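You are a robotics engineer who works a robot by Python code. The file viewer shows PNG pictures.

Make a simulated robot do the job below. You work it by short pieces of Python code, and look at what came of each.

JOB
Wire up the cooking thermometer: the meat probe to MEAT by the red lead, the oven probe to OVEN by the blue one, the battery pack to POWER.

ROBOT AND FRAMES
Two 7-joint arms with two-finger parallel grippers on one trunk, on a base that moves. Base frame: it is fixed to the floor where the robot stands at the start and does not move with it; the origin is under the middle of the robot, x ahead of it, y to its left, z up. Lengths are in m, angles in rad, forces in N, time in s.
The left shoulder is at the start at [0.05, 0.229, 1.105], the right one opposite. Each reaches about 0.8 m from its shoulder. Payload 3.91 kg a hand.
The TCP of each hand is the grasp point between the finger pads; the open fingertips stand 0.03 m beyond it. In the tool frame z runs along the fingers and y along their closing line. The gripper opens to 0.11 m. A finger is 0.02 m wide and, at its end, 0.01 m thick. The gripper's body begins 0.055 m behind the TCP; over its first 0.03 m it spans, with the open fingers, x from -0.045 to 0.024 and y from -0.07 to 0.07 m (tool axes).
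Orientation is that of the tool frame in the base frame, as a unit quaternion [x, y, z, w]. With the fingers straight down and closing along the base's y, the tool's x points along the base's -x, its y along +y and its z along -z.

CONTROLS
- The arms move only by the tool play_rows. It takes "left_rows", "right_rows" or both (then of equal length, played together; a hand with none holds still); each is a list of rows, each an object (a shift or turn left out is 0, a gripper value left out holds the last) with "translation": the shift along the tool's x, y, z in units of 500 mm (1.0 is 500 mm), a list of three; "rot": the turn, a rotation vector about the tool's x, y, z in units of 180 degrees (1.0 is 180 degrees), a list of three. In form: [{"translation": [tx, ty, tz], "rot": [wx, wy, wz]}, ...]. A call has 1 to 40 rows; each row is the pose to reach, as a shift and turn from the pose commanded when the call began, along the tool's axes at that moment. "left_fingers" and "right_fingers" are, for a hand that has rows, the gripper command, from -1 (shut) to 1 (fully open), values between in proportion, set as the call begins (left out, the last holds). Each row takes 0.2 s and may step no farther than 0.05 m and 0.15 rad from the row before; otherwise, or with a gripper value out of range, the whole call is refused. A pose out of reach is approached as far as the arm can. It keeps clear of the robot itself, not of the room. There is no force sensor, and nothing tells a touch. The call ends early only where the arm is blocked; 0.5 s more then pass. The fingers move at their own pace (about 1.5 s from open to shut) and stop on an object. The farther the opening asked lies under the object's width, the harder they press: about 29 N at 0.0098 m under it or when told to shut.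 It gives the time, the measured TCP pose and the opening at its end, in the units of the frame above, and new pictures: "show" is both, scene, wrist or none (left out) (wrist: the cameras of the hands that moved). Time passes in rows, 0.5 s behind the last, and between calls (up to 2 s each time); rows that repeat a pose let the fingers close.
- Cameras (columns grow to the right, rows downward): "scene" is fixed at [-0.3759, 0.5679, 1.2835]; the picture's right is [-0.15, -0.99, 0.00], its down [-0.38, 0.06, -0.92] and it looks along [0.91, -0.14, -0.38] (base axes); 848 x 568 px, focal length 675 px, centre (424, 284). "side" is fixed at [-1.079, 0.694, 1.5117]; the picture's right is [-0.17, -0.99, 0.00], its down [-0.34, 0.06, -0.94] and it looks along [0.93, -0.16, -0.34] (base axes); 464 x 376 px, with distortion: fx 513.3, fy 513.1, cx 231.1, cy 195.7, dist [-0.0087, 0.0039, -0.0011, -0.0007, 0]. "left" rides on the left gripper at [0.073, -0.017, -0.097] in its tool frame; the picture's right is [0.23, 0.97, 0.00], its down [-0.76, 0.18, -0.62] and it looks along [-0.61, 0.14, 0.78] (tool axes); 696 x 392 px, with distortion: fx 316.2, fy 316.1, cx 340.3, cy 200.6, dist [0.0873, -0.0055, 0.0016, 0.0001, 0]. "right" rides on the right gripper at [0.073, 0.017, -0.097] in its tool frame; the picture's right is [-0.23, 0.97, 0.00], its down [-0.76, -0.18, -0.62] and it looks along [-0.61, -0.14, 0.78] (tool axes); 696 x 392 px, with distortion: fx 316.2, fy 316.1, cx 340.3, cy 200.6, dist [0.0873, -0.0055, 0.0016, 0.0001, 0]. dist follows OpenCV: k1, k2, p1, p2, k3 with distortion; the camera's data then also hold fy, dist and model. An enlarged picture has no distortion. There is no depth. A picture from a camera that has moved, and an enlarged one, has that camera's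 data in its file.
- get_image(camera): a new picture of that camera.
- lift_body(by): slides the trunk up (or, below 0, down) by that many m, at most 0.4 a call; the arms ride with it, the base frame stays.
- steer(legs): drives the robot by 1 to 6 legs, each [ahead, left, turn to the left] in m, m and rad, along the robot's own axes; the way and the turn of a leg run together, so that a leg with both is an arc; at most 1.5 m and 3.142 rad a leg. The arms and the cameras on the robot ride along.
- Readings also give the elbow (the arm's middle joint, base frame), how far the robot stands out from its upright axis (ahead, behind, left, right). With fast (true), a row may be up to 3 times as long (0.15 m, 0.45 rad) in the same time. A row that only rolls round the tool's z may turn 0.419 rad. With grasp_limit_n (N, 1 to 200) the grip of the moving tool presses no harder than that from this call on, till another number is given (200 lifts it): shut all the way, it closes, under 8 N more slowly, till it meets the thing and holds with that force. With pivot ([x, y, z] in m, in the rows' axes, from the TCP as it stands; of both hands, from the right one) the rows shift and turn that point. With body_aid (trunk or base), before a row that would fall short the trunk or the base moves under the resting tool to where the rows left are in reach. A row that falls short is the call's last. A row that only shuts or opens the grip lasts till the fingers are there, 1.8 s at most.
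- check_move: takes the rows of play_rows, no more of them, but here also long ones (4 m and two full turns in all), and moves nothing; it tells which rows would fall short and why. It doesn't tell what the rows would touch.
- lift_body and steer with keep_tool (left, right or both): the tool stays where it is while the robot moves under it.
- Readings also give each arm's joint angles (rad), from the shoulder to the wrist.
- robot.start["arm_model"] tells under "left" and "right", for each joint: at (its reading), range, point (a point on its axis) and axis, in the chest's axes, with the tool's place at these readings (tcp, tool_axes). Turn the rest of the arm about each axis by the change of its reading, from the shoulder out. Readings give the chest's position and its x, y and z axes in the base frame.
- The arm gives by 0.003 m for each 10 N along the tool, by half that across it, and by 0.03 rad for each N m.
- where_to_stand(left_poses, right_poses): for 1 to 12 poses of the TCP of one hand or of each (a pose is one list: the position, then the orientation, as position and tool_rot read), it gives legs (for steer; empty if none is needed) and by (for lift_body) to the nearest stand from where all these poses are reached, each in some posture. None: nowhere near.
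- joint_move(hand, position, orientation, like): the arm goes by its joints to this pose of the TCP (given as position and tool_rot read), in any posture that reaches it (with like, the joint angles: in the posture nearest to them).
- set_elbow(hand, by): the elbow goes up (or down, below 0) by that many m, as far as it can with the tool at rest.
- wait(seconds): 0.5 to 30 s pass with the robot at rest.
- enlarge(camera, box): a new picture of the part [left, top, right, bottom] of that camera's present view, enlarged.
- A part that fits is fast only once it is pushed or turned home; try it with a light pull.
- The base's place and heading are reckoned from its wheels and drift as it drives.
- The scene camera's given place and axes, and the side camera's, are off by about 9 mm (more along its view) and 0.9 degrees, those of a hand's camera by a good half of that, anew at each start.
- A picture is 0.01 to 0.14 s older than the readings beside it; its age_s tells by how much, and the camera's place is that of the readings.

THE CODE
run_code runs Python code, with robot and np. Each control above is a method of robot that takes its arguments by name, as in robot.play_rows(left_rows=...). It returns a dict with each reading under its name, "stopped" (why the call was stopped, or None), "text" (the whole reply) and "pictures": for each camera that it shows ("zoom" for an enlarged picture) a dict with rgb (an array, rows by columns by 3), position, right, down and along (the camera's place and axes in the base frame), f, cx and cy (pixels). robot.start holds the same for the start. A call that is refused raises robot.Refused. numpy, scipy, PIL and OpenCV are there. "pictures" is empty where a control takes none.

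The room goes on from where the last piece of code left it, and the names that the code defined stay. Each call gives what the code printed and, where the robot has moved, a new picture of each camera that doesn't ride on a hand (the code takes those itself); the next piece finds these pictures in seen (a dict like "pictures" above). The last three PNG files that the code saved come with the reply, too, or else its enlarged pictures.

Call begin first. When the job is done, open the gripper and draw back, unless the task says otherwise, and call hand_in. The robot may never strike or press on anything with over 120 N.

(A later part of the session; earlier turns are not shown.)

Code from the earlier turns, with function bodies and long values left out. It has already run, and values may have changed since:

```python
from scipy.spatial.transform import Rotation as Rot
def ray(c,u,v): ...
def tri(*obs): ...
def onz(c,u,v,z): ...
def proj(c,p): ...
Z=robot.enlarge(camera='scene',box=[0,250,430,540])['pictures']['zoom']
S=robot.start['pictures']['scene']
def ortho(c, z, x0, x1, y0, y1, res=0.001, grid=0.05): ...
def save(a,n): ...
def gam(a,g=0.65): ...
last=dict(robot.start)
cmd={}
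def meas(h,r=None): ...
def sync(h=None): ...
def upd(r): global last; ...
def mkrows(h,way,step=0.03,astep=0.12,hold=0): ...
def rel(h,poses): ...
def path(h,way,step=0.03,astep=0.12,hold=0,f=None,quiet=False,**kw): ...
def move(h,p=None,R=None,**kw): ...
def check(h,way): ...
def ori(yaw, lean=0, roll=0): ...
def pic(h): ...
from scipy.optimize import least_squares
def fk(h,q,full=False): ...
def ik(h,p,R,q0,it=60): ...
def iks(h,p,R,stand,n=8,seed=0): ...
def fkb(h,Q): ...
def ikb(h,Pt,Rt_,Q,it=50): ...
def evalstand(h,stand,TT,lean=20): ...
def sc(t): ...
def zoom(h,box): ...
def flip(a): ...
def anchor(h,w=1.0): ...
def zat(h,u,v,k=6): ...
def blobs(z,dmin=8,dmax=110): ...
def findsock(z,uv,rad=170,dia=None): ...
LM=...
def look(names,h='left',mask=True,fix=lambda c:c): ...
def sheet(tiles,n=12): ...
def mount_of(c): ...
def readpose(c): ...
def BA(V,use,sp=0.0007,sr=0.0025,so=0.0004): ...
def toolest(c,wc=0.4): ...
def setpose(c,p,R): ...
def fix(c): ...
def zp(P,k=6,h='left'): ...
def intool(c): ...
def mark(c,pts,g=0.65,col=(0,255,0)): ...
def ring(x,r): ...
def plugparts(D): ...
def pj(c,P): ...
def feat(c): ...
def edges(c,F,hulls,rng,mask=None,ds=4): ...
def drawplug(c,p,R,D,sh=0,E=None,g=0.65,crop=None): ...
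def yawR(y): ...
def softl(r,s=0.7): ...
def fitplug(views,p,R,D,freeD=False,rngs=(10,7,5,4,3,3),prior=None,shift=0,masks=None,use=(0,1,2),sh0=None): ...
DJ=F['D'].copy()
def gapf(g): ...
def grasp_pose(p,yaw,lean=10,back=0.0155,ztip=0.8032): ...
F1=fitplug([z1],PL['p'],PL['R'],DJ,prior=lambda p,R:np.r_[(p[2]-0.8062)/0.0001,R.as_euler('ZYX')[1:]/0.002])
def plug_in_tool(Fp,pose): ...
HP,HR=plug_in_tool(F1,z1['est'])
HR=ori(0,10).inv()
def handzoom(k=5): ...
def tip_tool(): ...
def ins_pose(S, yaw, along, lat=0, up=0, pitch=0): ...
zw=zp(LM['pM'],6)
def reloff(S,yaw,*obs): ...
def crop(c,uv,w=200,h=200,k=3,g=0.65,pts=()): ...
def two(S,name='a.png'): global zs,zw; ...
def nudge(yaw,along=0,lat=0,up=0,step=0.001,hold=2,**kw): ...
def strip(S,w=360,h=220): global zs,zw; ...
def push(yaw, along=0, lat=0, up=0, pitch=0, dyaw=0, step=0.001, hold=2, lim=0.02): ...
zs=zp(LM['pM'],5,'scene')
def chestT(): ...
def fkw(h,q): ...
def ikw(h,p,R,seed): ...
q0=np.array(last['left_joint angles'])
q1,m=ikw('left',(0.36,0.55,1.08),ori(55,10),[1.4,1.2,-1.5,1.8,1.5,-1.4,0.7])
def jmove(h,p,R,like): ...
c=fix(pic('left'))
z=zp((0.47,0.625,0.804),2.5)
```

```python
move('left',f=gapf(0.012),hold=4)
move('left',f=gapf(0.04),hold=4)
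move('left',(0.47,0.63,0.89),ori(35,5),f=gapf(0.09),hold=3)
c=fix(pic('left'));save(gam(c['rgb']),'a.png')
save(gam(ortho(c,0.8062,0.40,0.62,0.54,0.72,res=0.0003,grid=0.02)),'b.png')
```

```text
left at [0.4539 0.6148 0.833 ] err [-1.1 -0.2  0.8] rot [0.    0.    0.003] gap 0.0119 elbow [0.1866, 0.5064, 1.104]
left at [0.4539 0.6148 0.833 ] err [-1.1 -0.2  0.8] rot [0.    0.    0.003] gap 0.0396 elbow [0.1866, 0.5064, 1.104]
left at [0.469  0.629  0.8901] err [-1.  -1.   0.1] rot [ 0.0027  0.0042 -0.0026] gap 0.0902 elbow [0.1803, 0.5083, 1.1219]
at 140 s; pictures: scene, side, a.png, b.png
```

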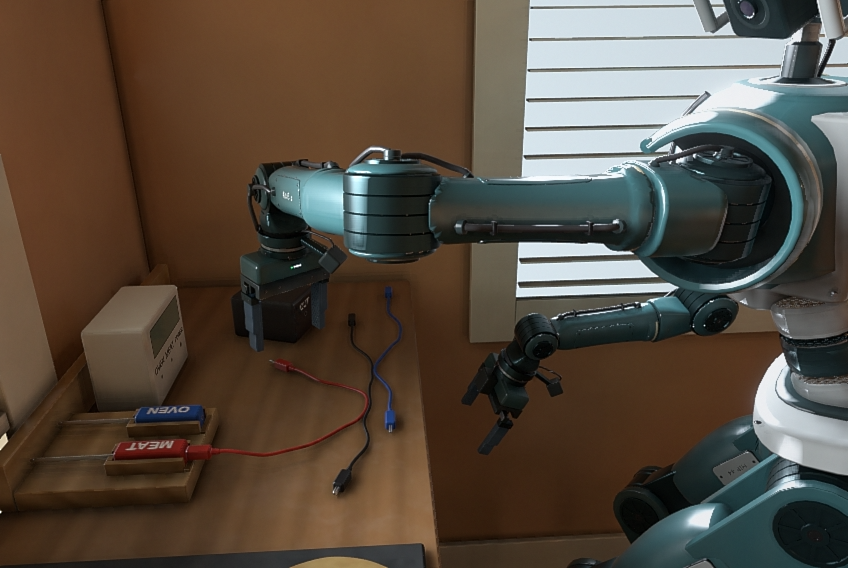

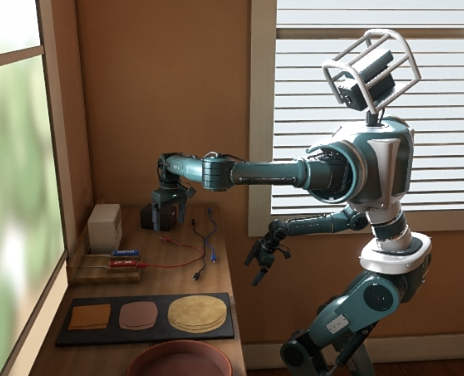

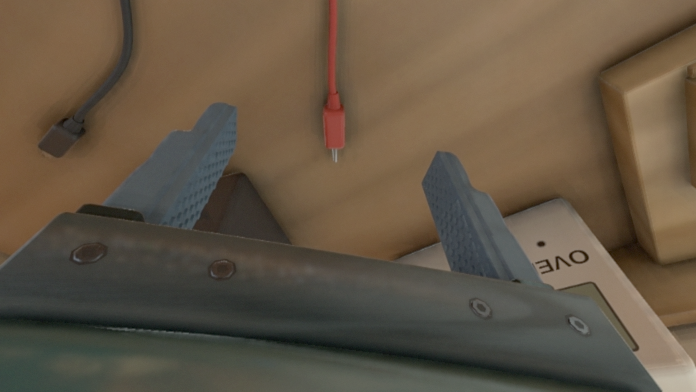

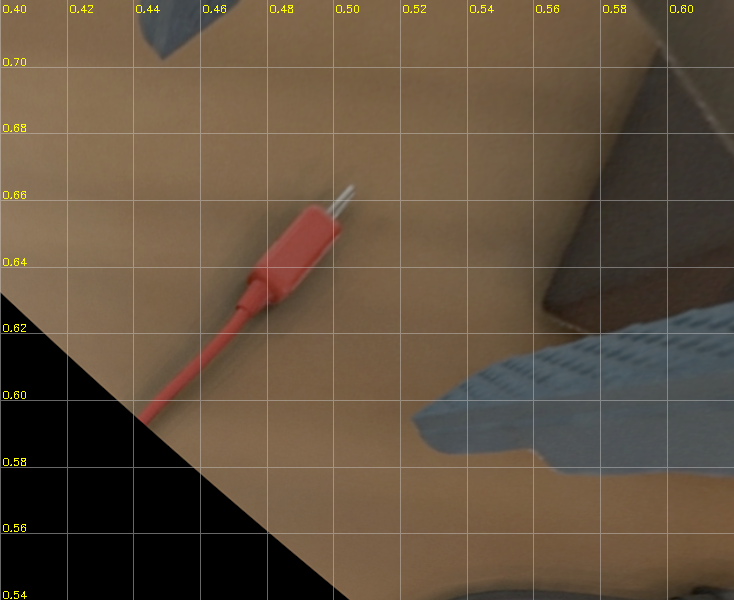

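```python
def flatprior(zc): return lambda p,R:np.r_[(p[2]-zc)/0.00005,R.as_euler('ZYX')[1:]/0.002]
def locate(tip,boot,D,zc=0.8062,k=3.5,extra=()):
    tip=np.r_[tip,zc];boot=np.r_[boot,zc];yw=np.degrees(np.arctan2(*(tip-boot)[1::-1]))
    p=tip-yawR(yw).apply([D[4],0,0]);z=zp((tip+boot)/2,k)
    Fp=fitplug([z]+list(extra),p,yawR(yw),D,prior=flatprior(zc),rngs=(9,6,4,3))
    Fp['yaw']=Fp['R'].as_euler('ZYX',degrees=True)[0];Fp['z']=z
    print('plug',Fp['p'],Fp['yaw'],Fp['rms'],Fp['n']);return Fp
PL=locate((0.506,0.664),(0.473,0.627),DJ);save(drawplug(PL['z'],PL['p'],PL['R'],DJ),'a.png')
so={};tl=[]
guess={'pO':(395,333),'tO':(318,247),'tM':(336,214),'tP':(354,185),'bat':(598,125)}
for n,g in guess.items():
    u,v=(g[0]-Z['cx'])/Z['f']*S['f']+S['cx'],(g[1]-Z['cy'])/Z['f']*S['f']+S['cy']
    z=zat('scene',u,v);uv=((u-S['cx'])/S['f']*z['f']+z['cx'],(v-S['cy'])/S['f']*z['f']+z['cy'])
    b=findsock(z,uv,15);print(n,uv,b)
    tl.append(crop(z,uv,100,100,3,pts=[] if b is None else [b[:2]]))
    so[n]=(z,uv if b is None else b[:2])
save(np.hstack(tl),'b.png')
z=zoom('scene',[40,260,240,420]);save(gam(z['rgb']),'c.png');ZT=z
```

```text
plug [0.4969 0.6537 0.8062] 48.27048792318357 0.7540341019630716 156
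pO (424.91970670496653, 284.1286340615312) None
tO (422.9774964094038, 284.6503212638898) [421.3169 287.0401  22.0605   7.5439  62.    ]
tM (424.1461410537456, 282.56610476982394) [425.5816 285.3431  21.3925   6.9737  66.    ]
tP (425.29451205684495, 283.73817370927503) [425.4316 282.9969  28.935    9.1193  62.    ]
bat (422.7502078766347, 285.87693703227774) [424.5297 283.6345  22.121    8.3761  38.5   ]
at 140 s; pictures: a.png, b.png, c.png
```

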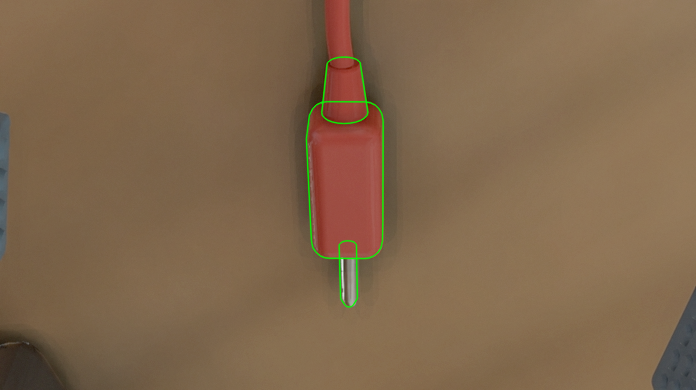

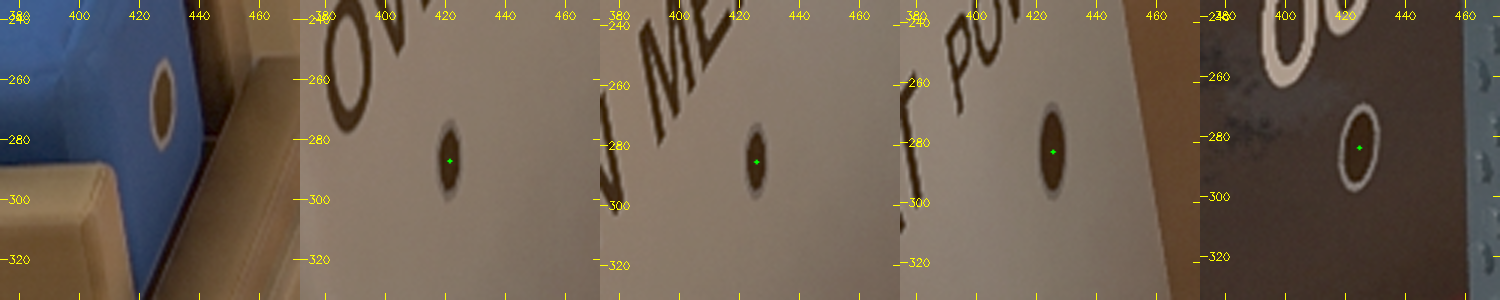

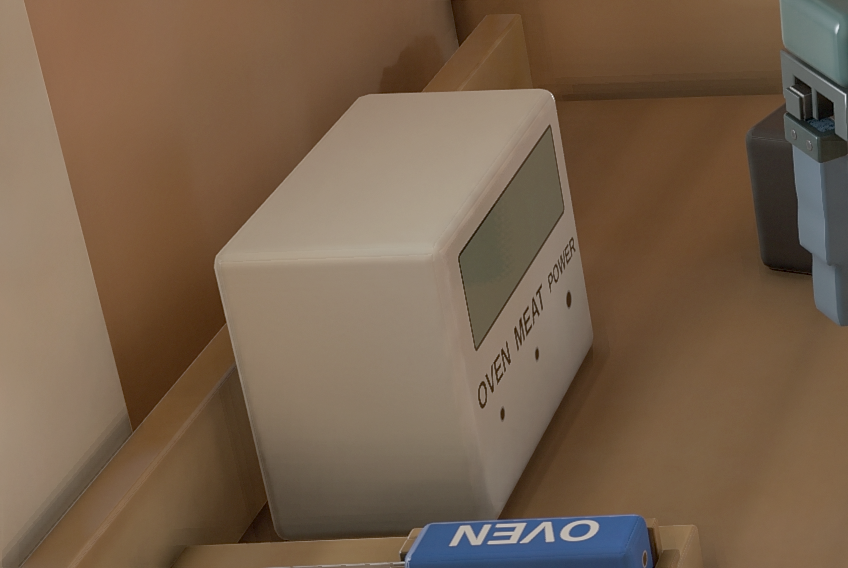

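```python
so['pO']=(so['pO'][0],(427.7,268.5))
ob=[(z,uv,LM[n],1 if n!='bat' else 0.4) for n,(z,uv) in so.items()]
ob.append((zs if False else zp(LM['pM'],6,'scene'),(476.6,247.7),LM['pM'],1))
ob.append((Z,(607,389),np.array([0.277,0.6048,0.8062]),0.3))
def sfix(c,x=None):
    x=SX if x is None else x;d=dict(c);R=Rot.from_rotvec(x[3:]);d['position']=c['position']+x[:3]
    for k in('right','down','along'): d[k]=R.apply(c[k])
    return d
f=lambda x:np.concatenate([(proj(sfix(c,x),P)-uv)/c['f']/0.0004*w for c,uv,P,w in ob]+[x[:3]/0.015,x[3:]/0.02])
s=least_squares(f,np.zeros(6),x_scale=0.01);SX=s.x;print(SX,s.fun.round(1))
SOFF=np.zeros(2)
def zp(P,k=6,h='left'):
    fx=fix if h=='left' else (sfix if h=='scene' else (lambda c:c))
    c=fx(pic(h));return fx(zat(h,*proj(c,P),k=k))
def onplane(c,u,v,P0,n):
    o,d=ray(c,u,v);return o+d*((np.array(P0)-o)@n)/(d@n)
YT=85.0;nT=yawR(YT).apply([1,0,0]);ZTf=sfix(ZT)
for uv in [(553,91),(441,254),(594,345)]: print(onplane(ZTf,*uv,LM['tM'],nT))
print('back bottom',onz(ZTf,277,538,0.80),'rail foot',onz(ZTf,268,502,0.8),onz(ZTf,240,543,0.8),'back top',onz(ZTf,215,260,0.915))
```

```text
[-0.0235 -0.0016  0.0096  0.0092  0.001   0.002 ] [ 0.2 -0.4  0.2 -0.1 -0.1  0.1 -0.4  0.4  0.7 -0.8 -0.  -0.1 -0.3  1.3 -1.6 -0.1  0.6  0.5  0.   0.1]
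[0.5454 0.7881 0.9192]
[0.4013 0.8007 0.9174]
[0.5451 0.7881 0.8021]
back bottom [0.4144 0.8807 0.8   ] rail foot [0.4411 0.8913 0.8   ] [0.4132 0.8933 0.8   ] back top [0.4149 0.8804 0.915 ]
at 140 s; pictures: 302_zoom.png
```

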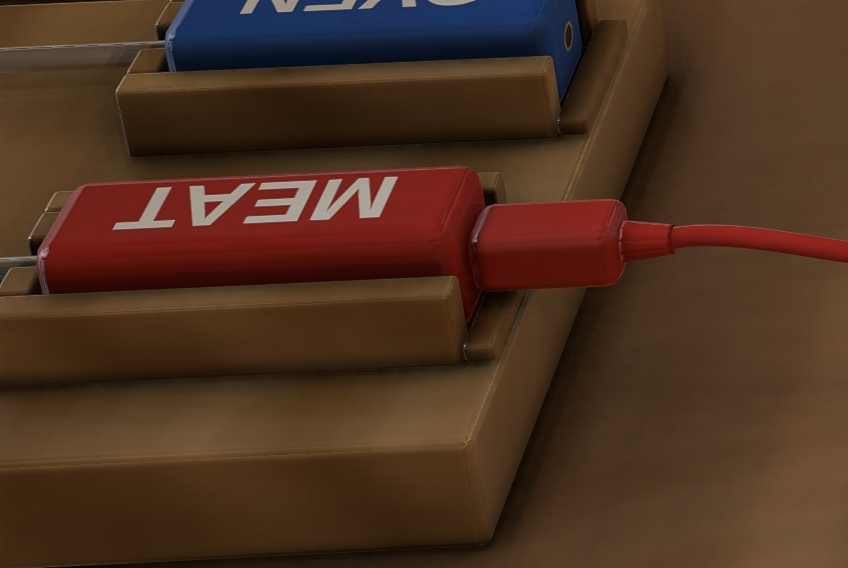

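```python
def grasp(PL,D,lean,gap=0.026,zc=0.8062,back=0.0155,clear=0.0015):
    global HP,HR,DD,F1
    DD=D
    ztip=0.7997+clear+0.01*np.sin(np.radians(lean))
    gp,gR=grasp_pose(PL['p'],PL['yaw'],lean,back,ztip)
    move('left',gp+[0,0,0.025],gR,f=gapf(gap),hold=4)
    move('left',gp,gR,step=0.008,hold=3)
    z1=zp(PL['p']+PL['R'].apply([-0.01,0,0]),3.2)
    F1=fitplug([z1],PL['p'],PL['R'],D,prior=flatprior(zc),rngs=(8,5,4,3))
    HP,_=plug_in_tool(F1,z1['est']);print('pre-close in tool',HP,F1['R'].as_euler('ZYX',degrees=True),F1['rms'])
    HP[1]=0.0003;HR=ori(0,lean).inv()
    im1=drawplug(z1,F1['p'],F1['R'],D)[:,150:550]
    move('left',f=-1,hold=6)
    h0=handzoom(4.5);move('left',gp+[0,0,0.02],step=0.008,hold=1);h1=handzoom(4.5)
    ims=[im1]+[drawplug(intool(h),HP,HR,D)[:,170:520] for h in (h0,h1)];hh=min(i.shape[0] for i in ims)
    save(np.hstack([i[:hh] for i in ims]),'a.png')
def tip_tool(): return HP+HR.apply([DD[4],0,0])
grasp(PL,DJ,18)
```

```text
left at [0.4807 0.635  0.858 ] err [ 0.3365 -0.2561  0.1781] rot [-0.0006 -0.0027 -0.0025] gap 0.0255 elbow [0.1625, 0.5081, 1.1148]
left at [0.4808 0.6348 0.8314] err [ 0.4365 -0.4561 -1.4219] rot [-0.0001  0.0018 -0.0038] gap 0.0255 elbow [0.169, 0.5081, 1.1026]
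pre-close in tool [-0.0156  0.0012  0.0325] [48.7993 -0.0276  0.0007] 0.43019368772328903
left at [0.4809 0.6348 0.8316] err [ 0.5365 -0.4561 -1.2219] rot [ 0.0015 -0.0018 -0.004 ] gap 0.0118 elbow [0.169, 0.5081, 1.1026]
left at [0.4801 0.6347 0.8531] err [-0.2635 -0.5561  0.2781] rot [ 0.0025  0.0008 -0.0036] gap 0.0118 elbow [0.1641, 0.5052, 1.1088]
at 146 s; pictures: scene, side, a.png
```

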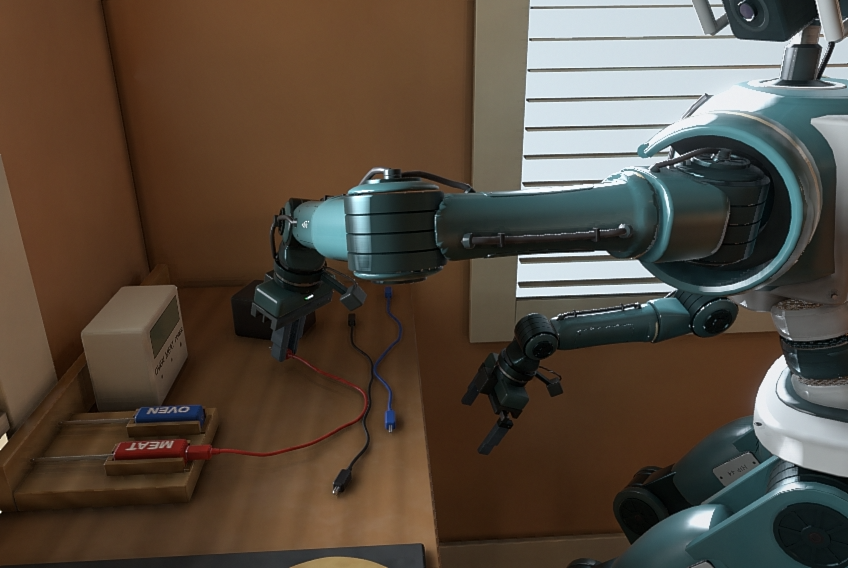

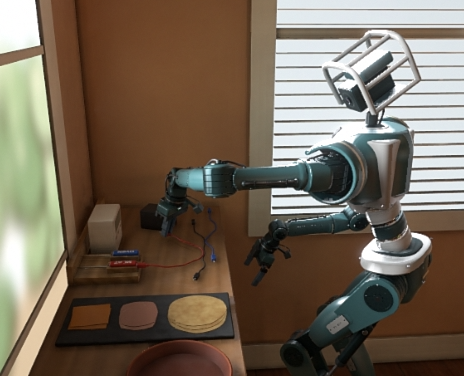

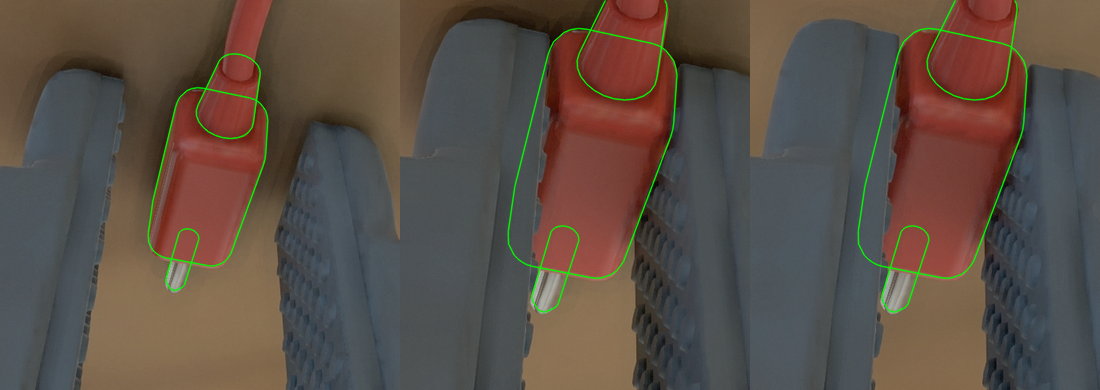

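```python
SK=LM['tM']
path('left',[((0.48,0.66,0.868),ori(65,18)),ins_pose(SK,YT,-0.035,0,0.002)],step=0.012,astep=0.08)
move('left',*ins_pose(SK,YT,-0.010,-0.002,0),step=0.005,hold=3);print(last['left_joint angles'])
two(SK,'a.png');save(gam(zp(SK+[0,0,0.04],3,'scene')['rgb']),'b.png');save(gam(pic('left')['rgb']),'c.png')
```

```text
left at [0.4712 0.7203 0.865 ] err [ 0.9099 -0.4703  1.1207] rot [-0.0004 -0.0049  0.0006] gap 0.0118 elbow [0.2149, 0.5062, 1.1081]
left at [0.4749 0.7467 0.8621] err [0.4386 1.1992 0.2207] rot [-0.0017 -0.0034  0.0008] gap 0.0118 elbow [0.236, 0.5069, 1.1025]
[1.583, 0.691, -1.845, 0.899, 1.489, -1.176, 0.96]
pred wrist [[349.8, 194.1], [345.4, 133.9]] scene [[425.5, 285.4], [469.9, 278.8]]
found [356.9005 197.7599  47.5993  37.4484  38.5   ] [425.6125 285.1812  21.0693   6.5985  52.    ]
at 150 s; pictures: scene, side, a.png, b.png, c.png
```

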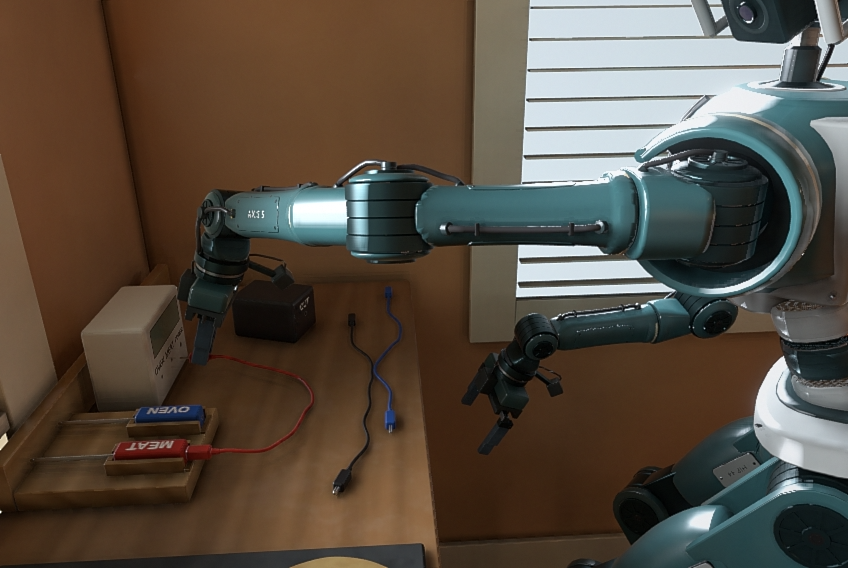

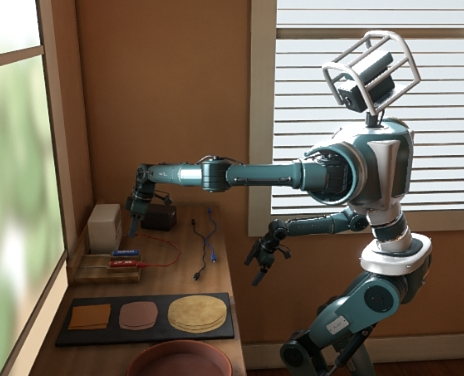

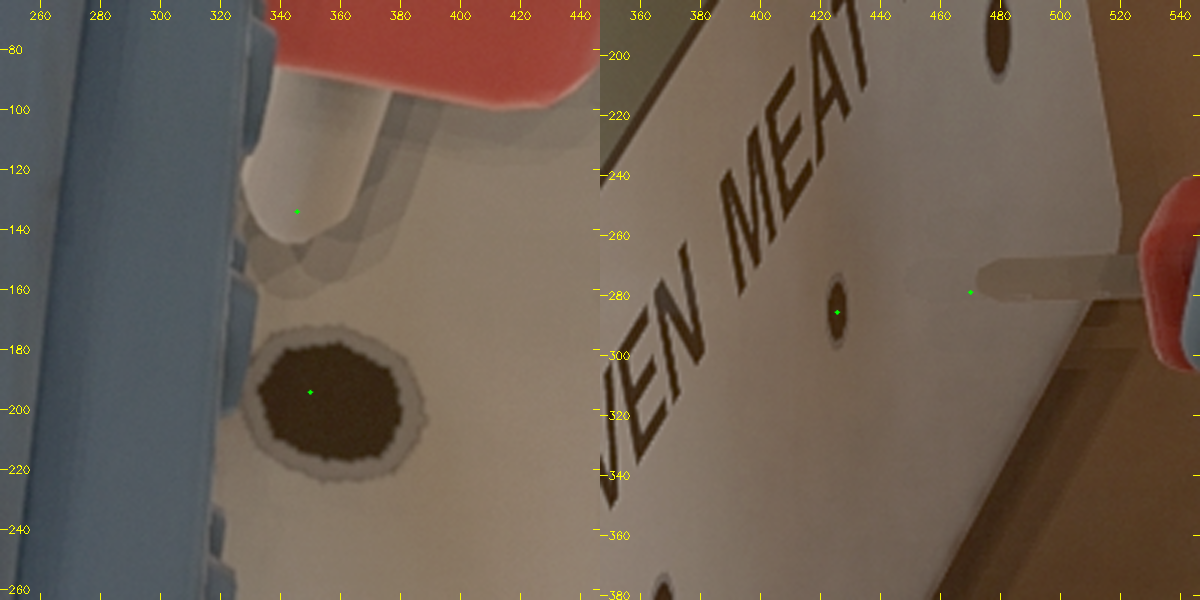

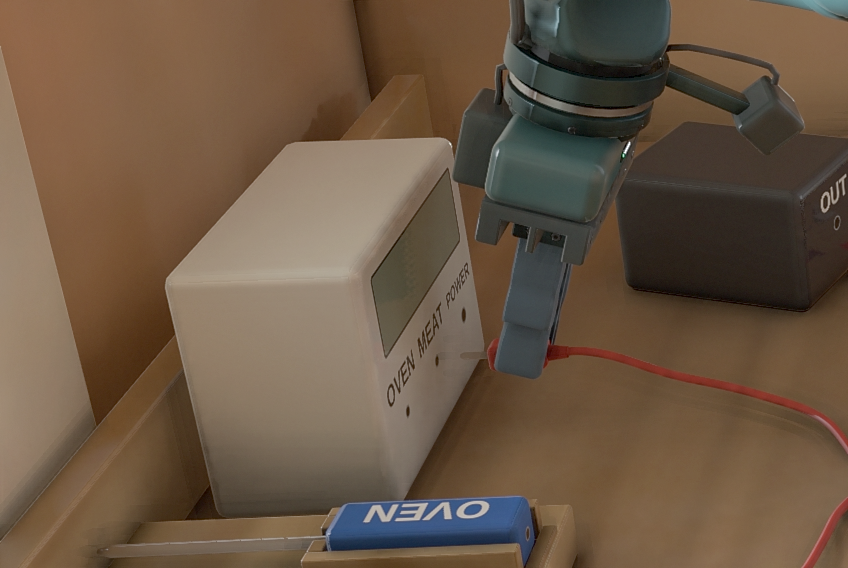

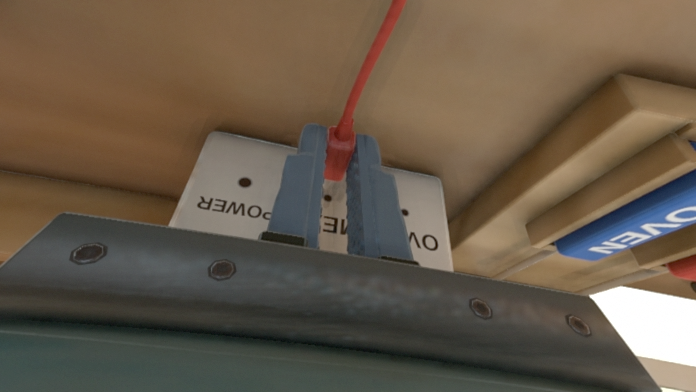

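```python
d,e=reloff(SK,YT,(zw,(356.9,197.8),(345,135)),(zs,(425.6,285.2),(472,276)));print(d,e)
push(YT,-d[0]-3,-d[1],-d[2],step=0.002,hold=3)
two(SK,'a.png')
```

```text
[-9.9892 -2.8996  0.3434] [-0.0286  0.0661  0.046   0.0596]
lag along,lat,up [-0.6 -0.6  0.8] rot [-0.0031  0.0014 -0.002 ] gap 0.0118
pred wrist [[346.7, 194.8], [357.4, 175.7]] scene [[425.5, 285.4], [438.3, 286.4]]
found None [425.5814 284.7872  19.1977   6.1958  41.    ]
at 152 s; pictures: scene, side, a.png
```

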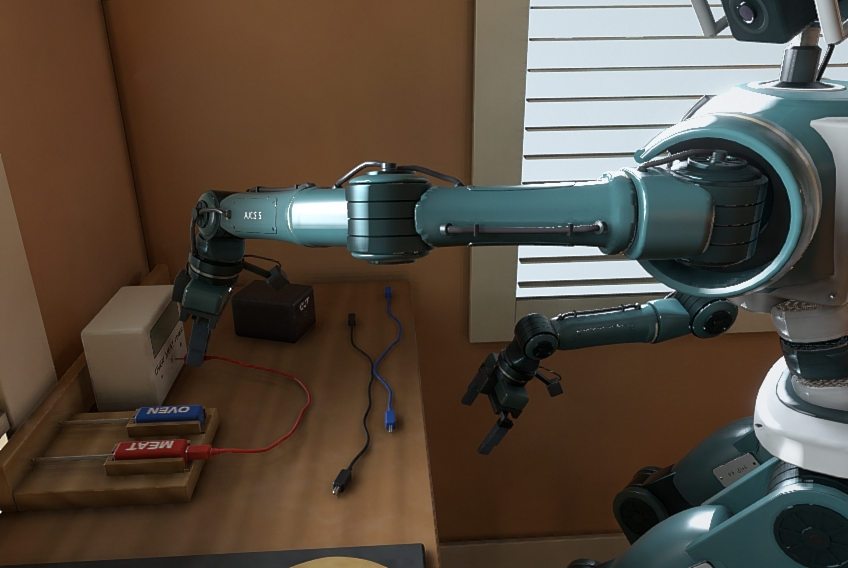

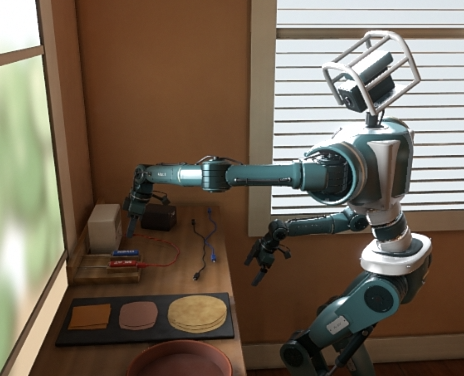

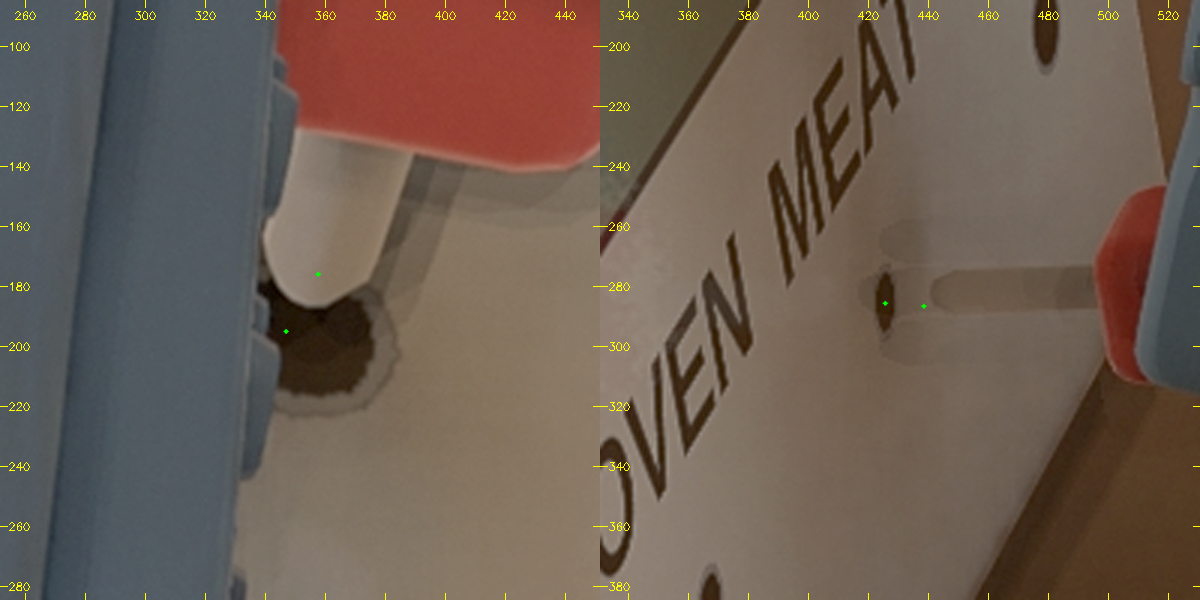

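```python
d,e=reloff(SK,YT,(zw,(352,196.5),(357,177)),(zs,(425.6,285.2),(441.5,282.2)));print(d,e)
push(YT,1.5,-d[1],-d[2])
ims=[]
for s in (5,5,4):
    push(YT,s);ims.append(strip(SK,h=180))
save(np.vstack(ims),'a.png')
```

```text
[-3.7191 -0.1612  0.4867] [-0.0249  0.0583  0.0391  0.0507]
lag along,lat,up [-0.6 -0.4 -0.2] rot [-0.0031  0.0014 -0.002 ] gap 0.0118
lag along,lat,up [-0.7 -1.1 -0.4] rot [-0.0037  0.0042  0.0008] gap 0.0118
lag along,lat,up [-0.8  0.4  0.7] rot [-0.0023  0.0056  0.001 ] gap 0.0118
lag along,lat,up [-1.5 -1.7  1.4] rot [-0.0025  0.0084  0.001 ] gap 0.0118
at 157 s; pictures: scene, side, a.png
```

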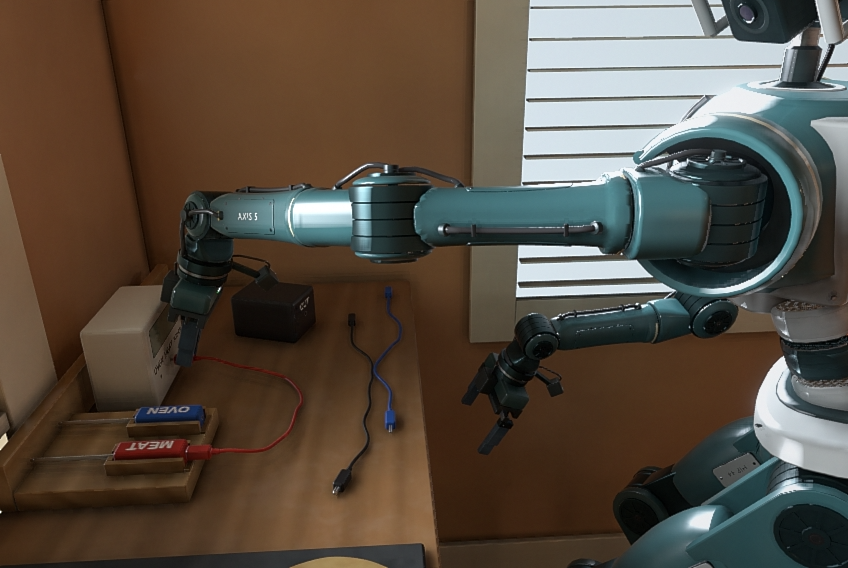

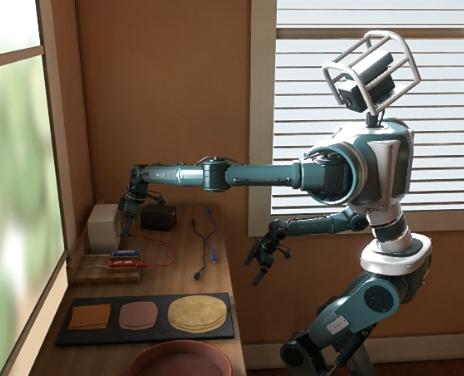

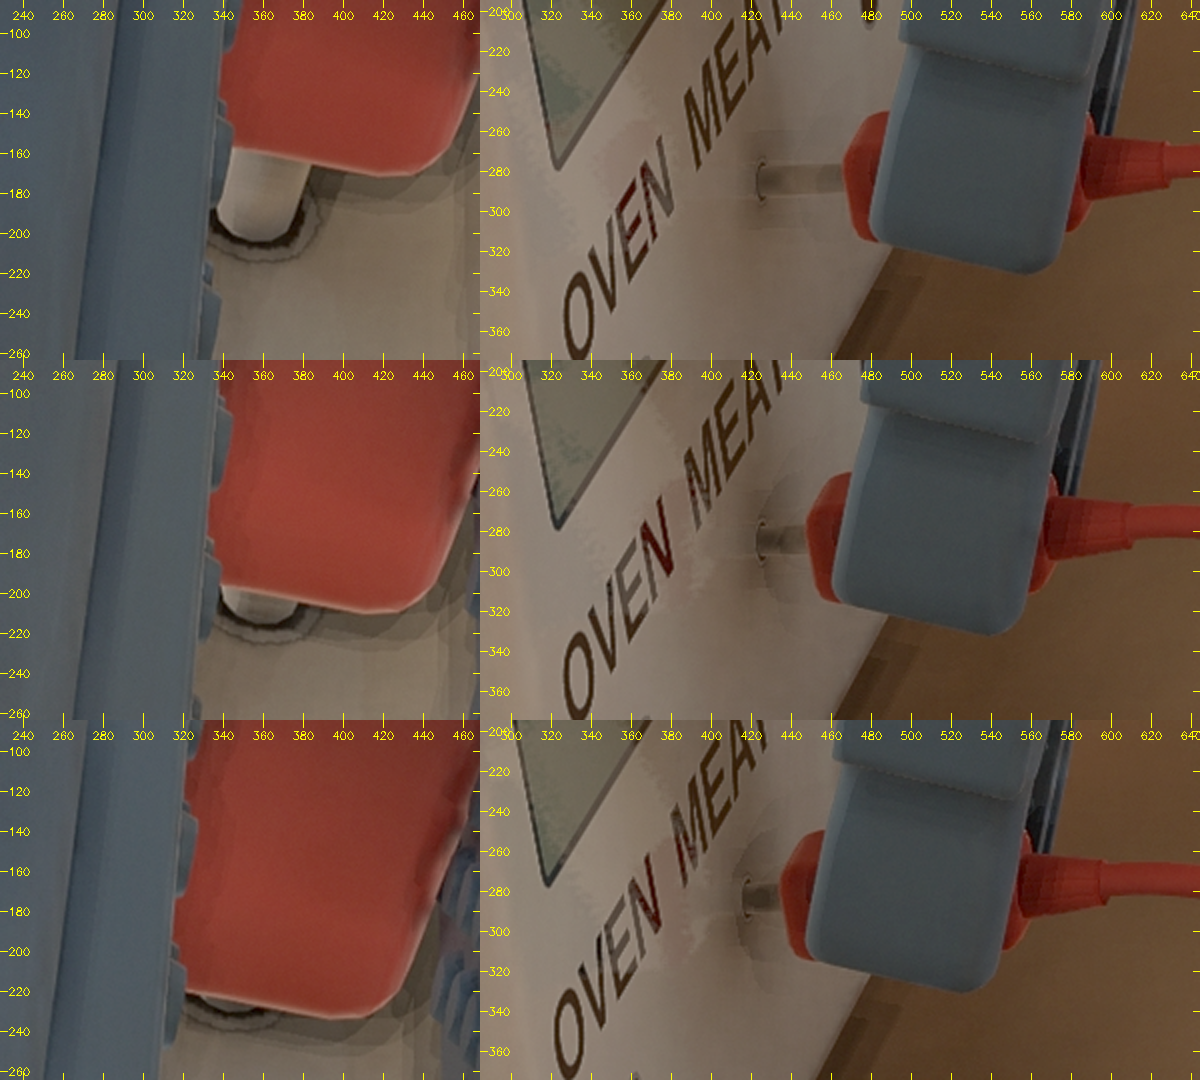

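```python
ims=[]
for s in (5,5,3):
    push(YT,s);ims.append(strip(SK+nT*0.008,h=180))
save(np.vstack(ims),'a.png');save(gam(zoom('scene',[40,260,240,420])['rgb']),'b.png')
```

```text
lag along,lat,up [-0.1  0.4  0.9] rot [-0.0047  0.0055 -0.0022] gap 0.0118
lag along,lat,up [0.1 0.4 0.6] rot [-0.0047  0.0055 -0.0022] gap 0.0118
lag along,lat,up [-1.6  0.1  0.6] rot [-0.005   0.0085 -0.0008] gap 0.0118
at 161 s; pictures: scene, side, a.png, b.png
```

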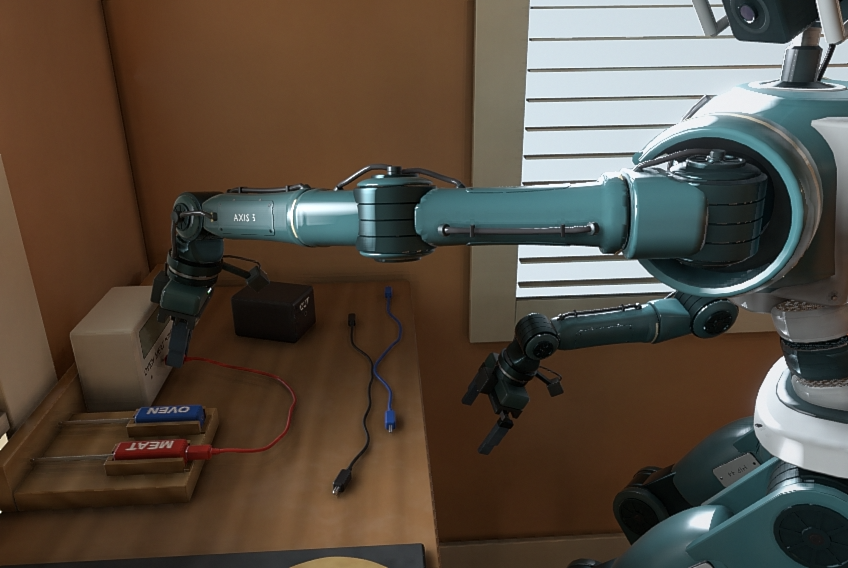

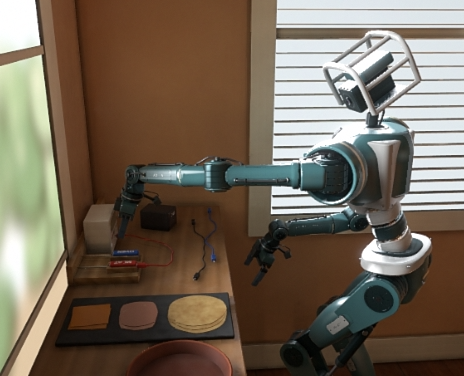

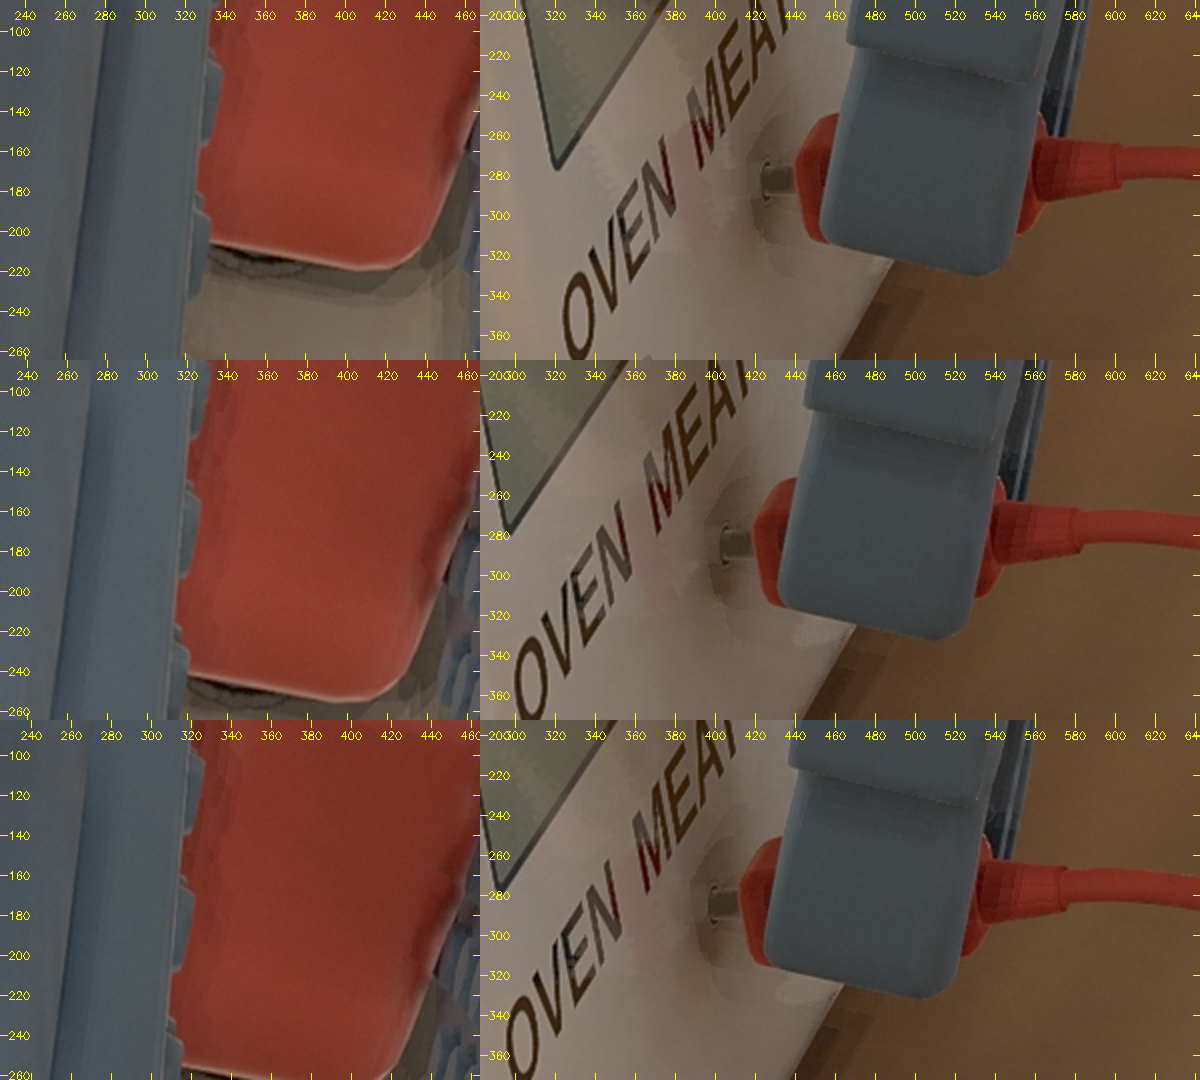

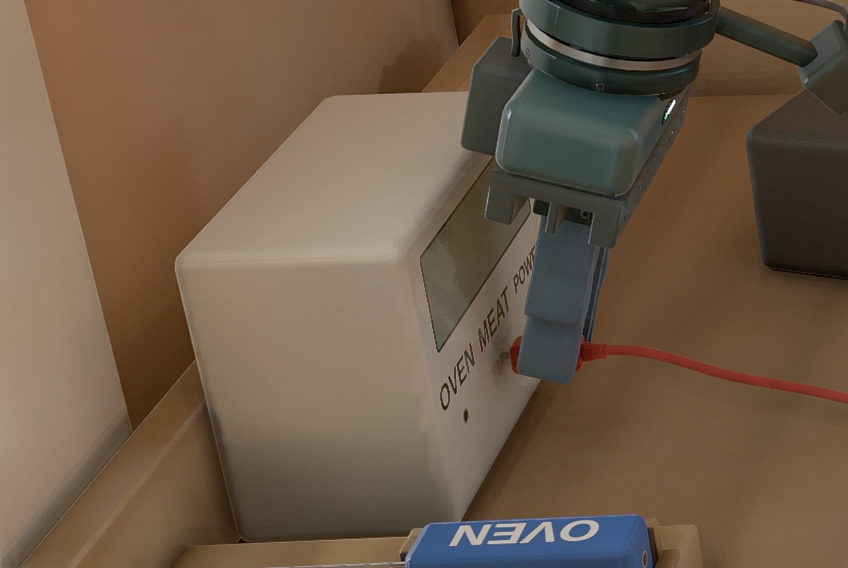

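```python
ims=[];SK2=SK+nT*0.0135
for s,pt in ((2.5,0.012),(2.5,0.006),(2.5,0.004)):
    push(YT,s,pitch=pt);ims.append(strip(SK2,h=180))
save(np.vstack(ims),'a.png')
```

```text
lag along,lat,up [-3.4 -0.   0.6] rot [-0.0018  0.0149 -0.0018] gap 0.0118
lag along,lat,up [-2.7  0.2  0.1] rot [-0.0004  0.0107  0.0012] gap 0.0118
lag along,lat,up [-5.   0.2  0.2] rot [0.0013 0.0136 0.0001] gap 0.0118
at 164 s; pictures: scene, side, a.png
```

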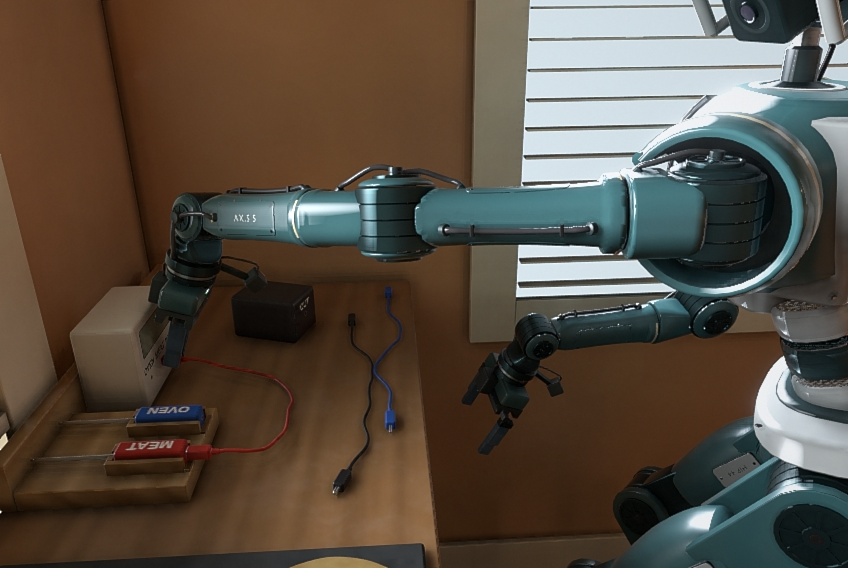

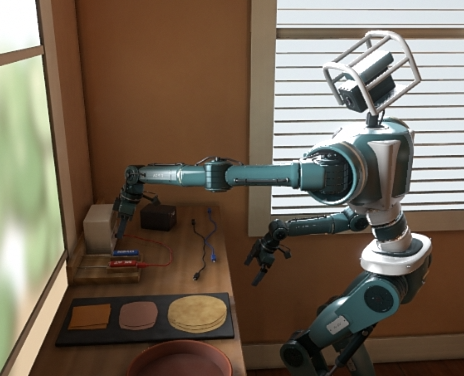

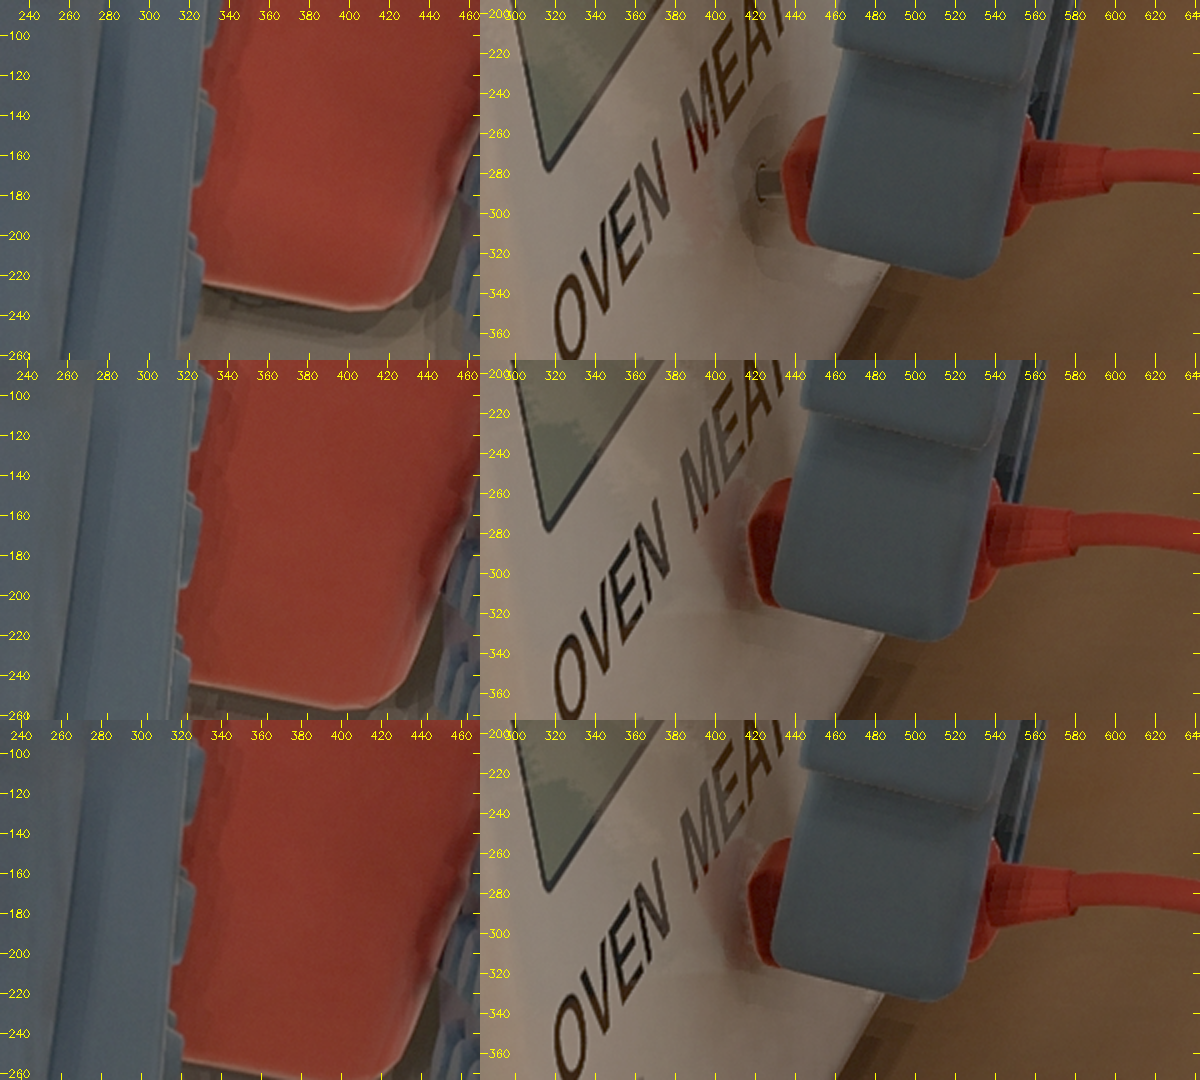

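```python
ims=[]
push(YT,-5,pitch=-0.019);ims.append(strip(SK2,h=160))
push(YT,-2.5);ims.append(strip(SK2,h=160))
push(YT,2.8);ims.append(strip(SK2,h=160))
save(np.vstack(ims),'a.png')
```

```text
lag along,lat,up [-0.4  0.1 -0.2] rot [0.0038 0.0003 0.0005] gap 0.0118
lag along,lat,up [ 0.7 -0.7  0.2] rot [ 0.0017 -0.0054 -0.0027] gap 0.0118
lag along,lat,up [-0.5 -0.   0.7] rot [0.0024 0.0016 0.0002] gap 0.0118
at 168 s; pictures: scene, side, a.png
```

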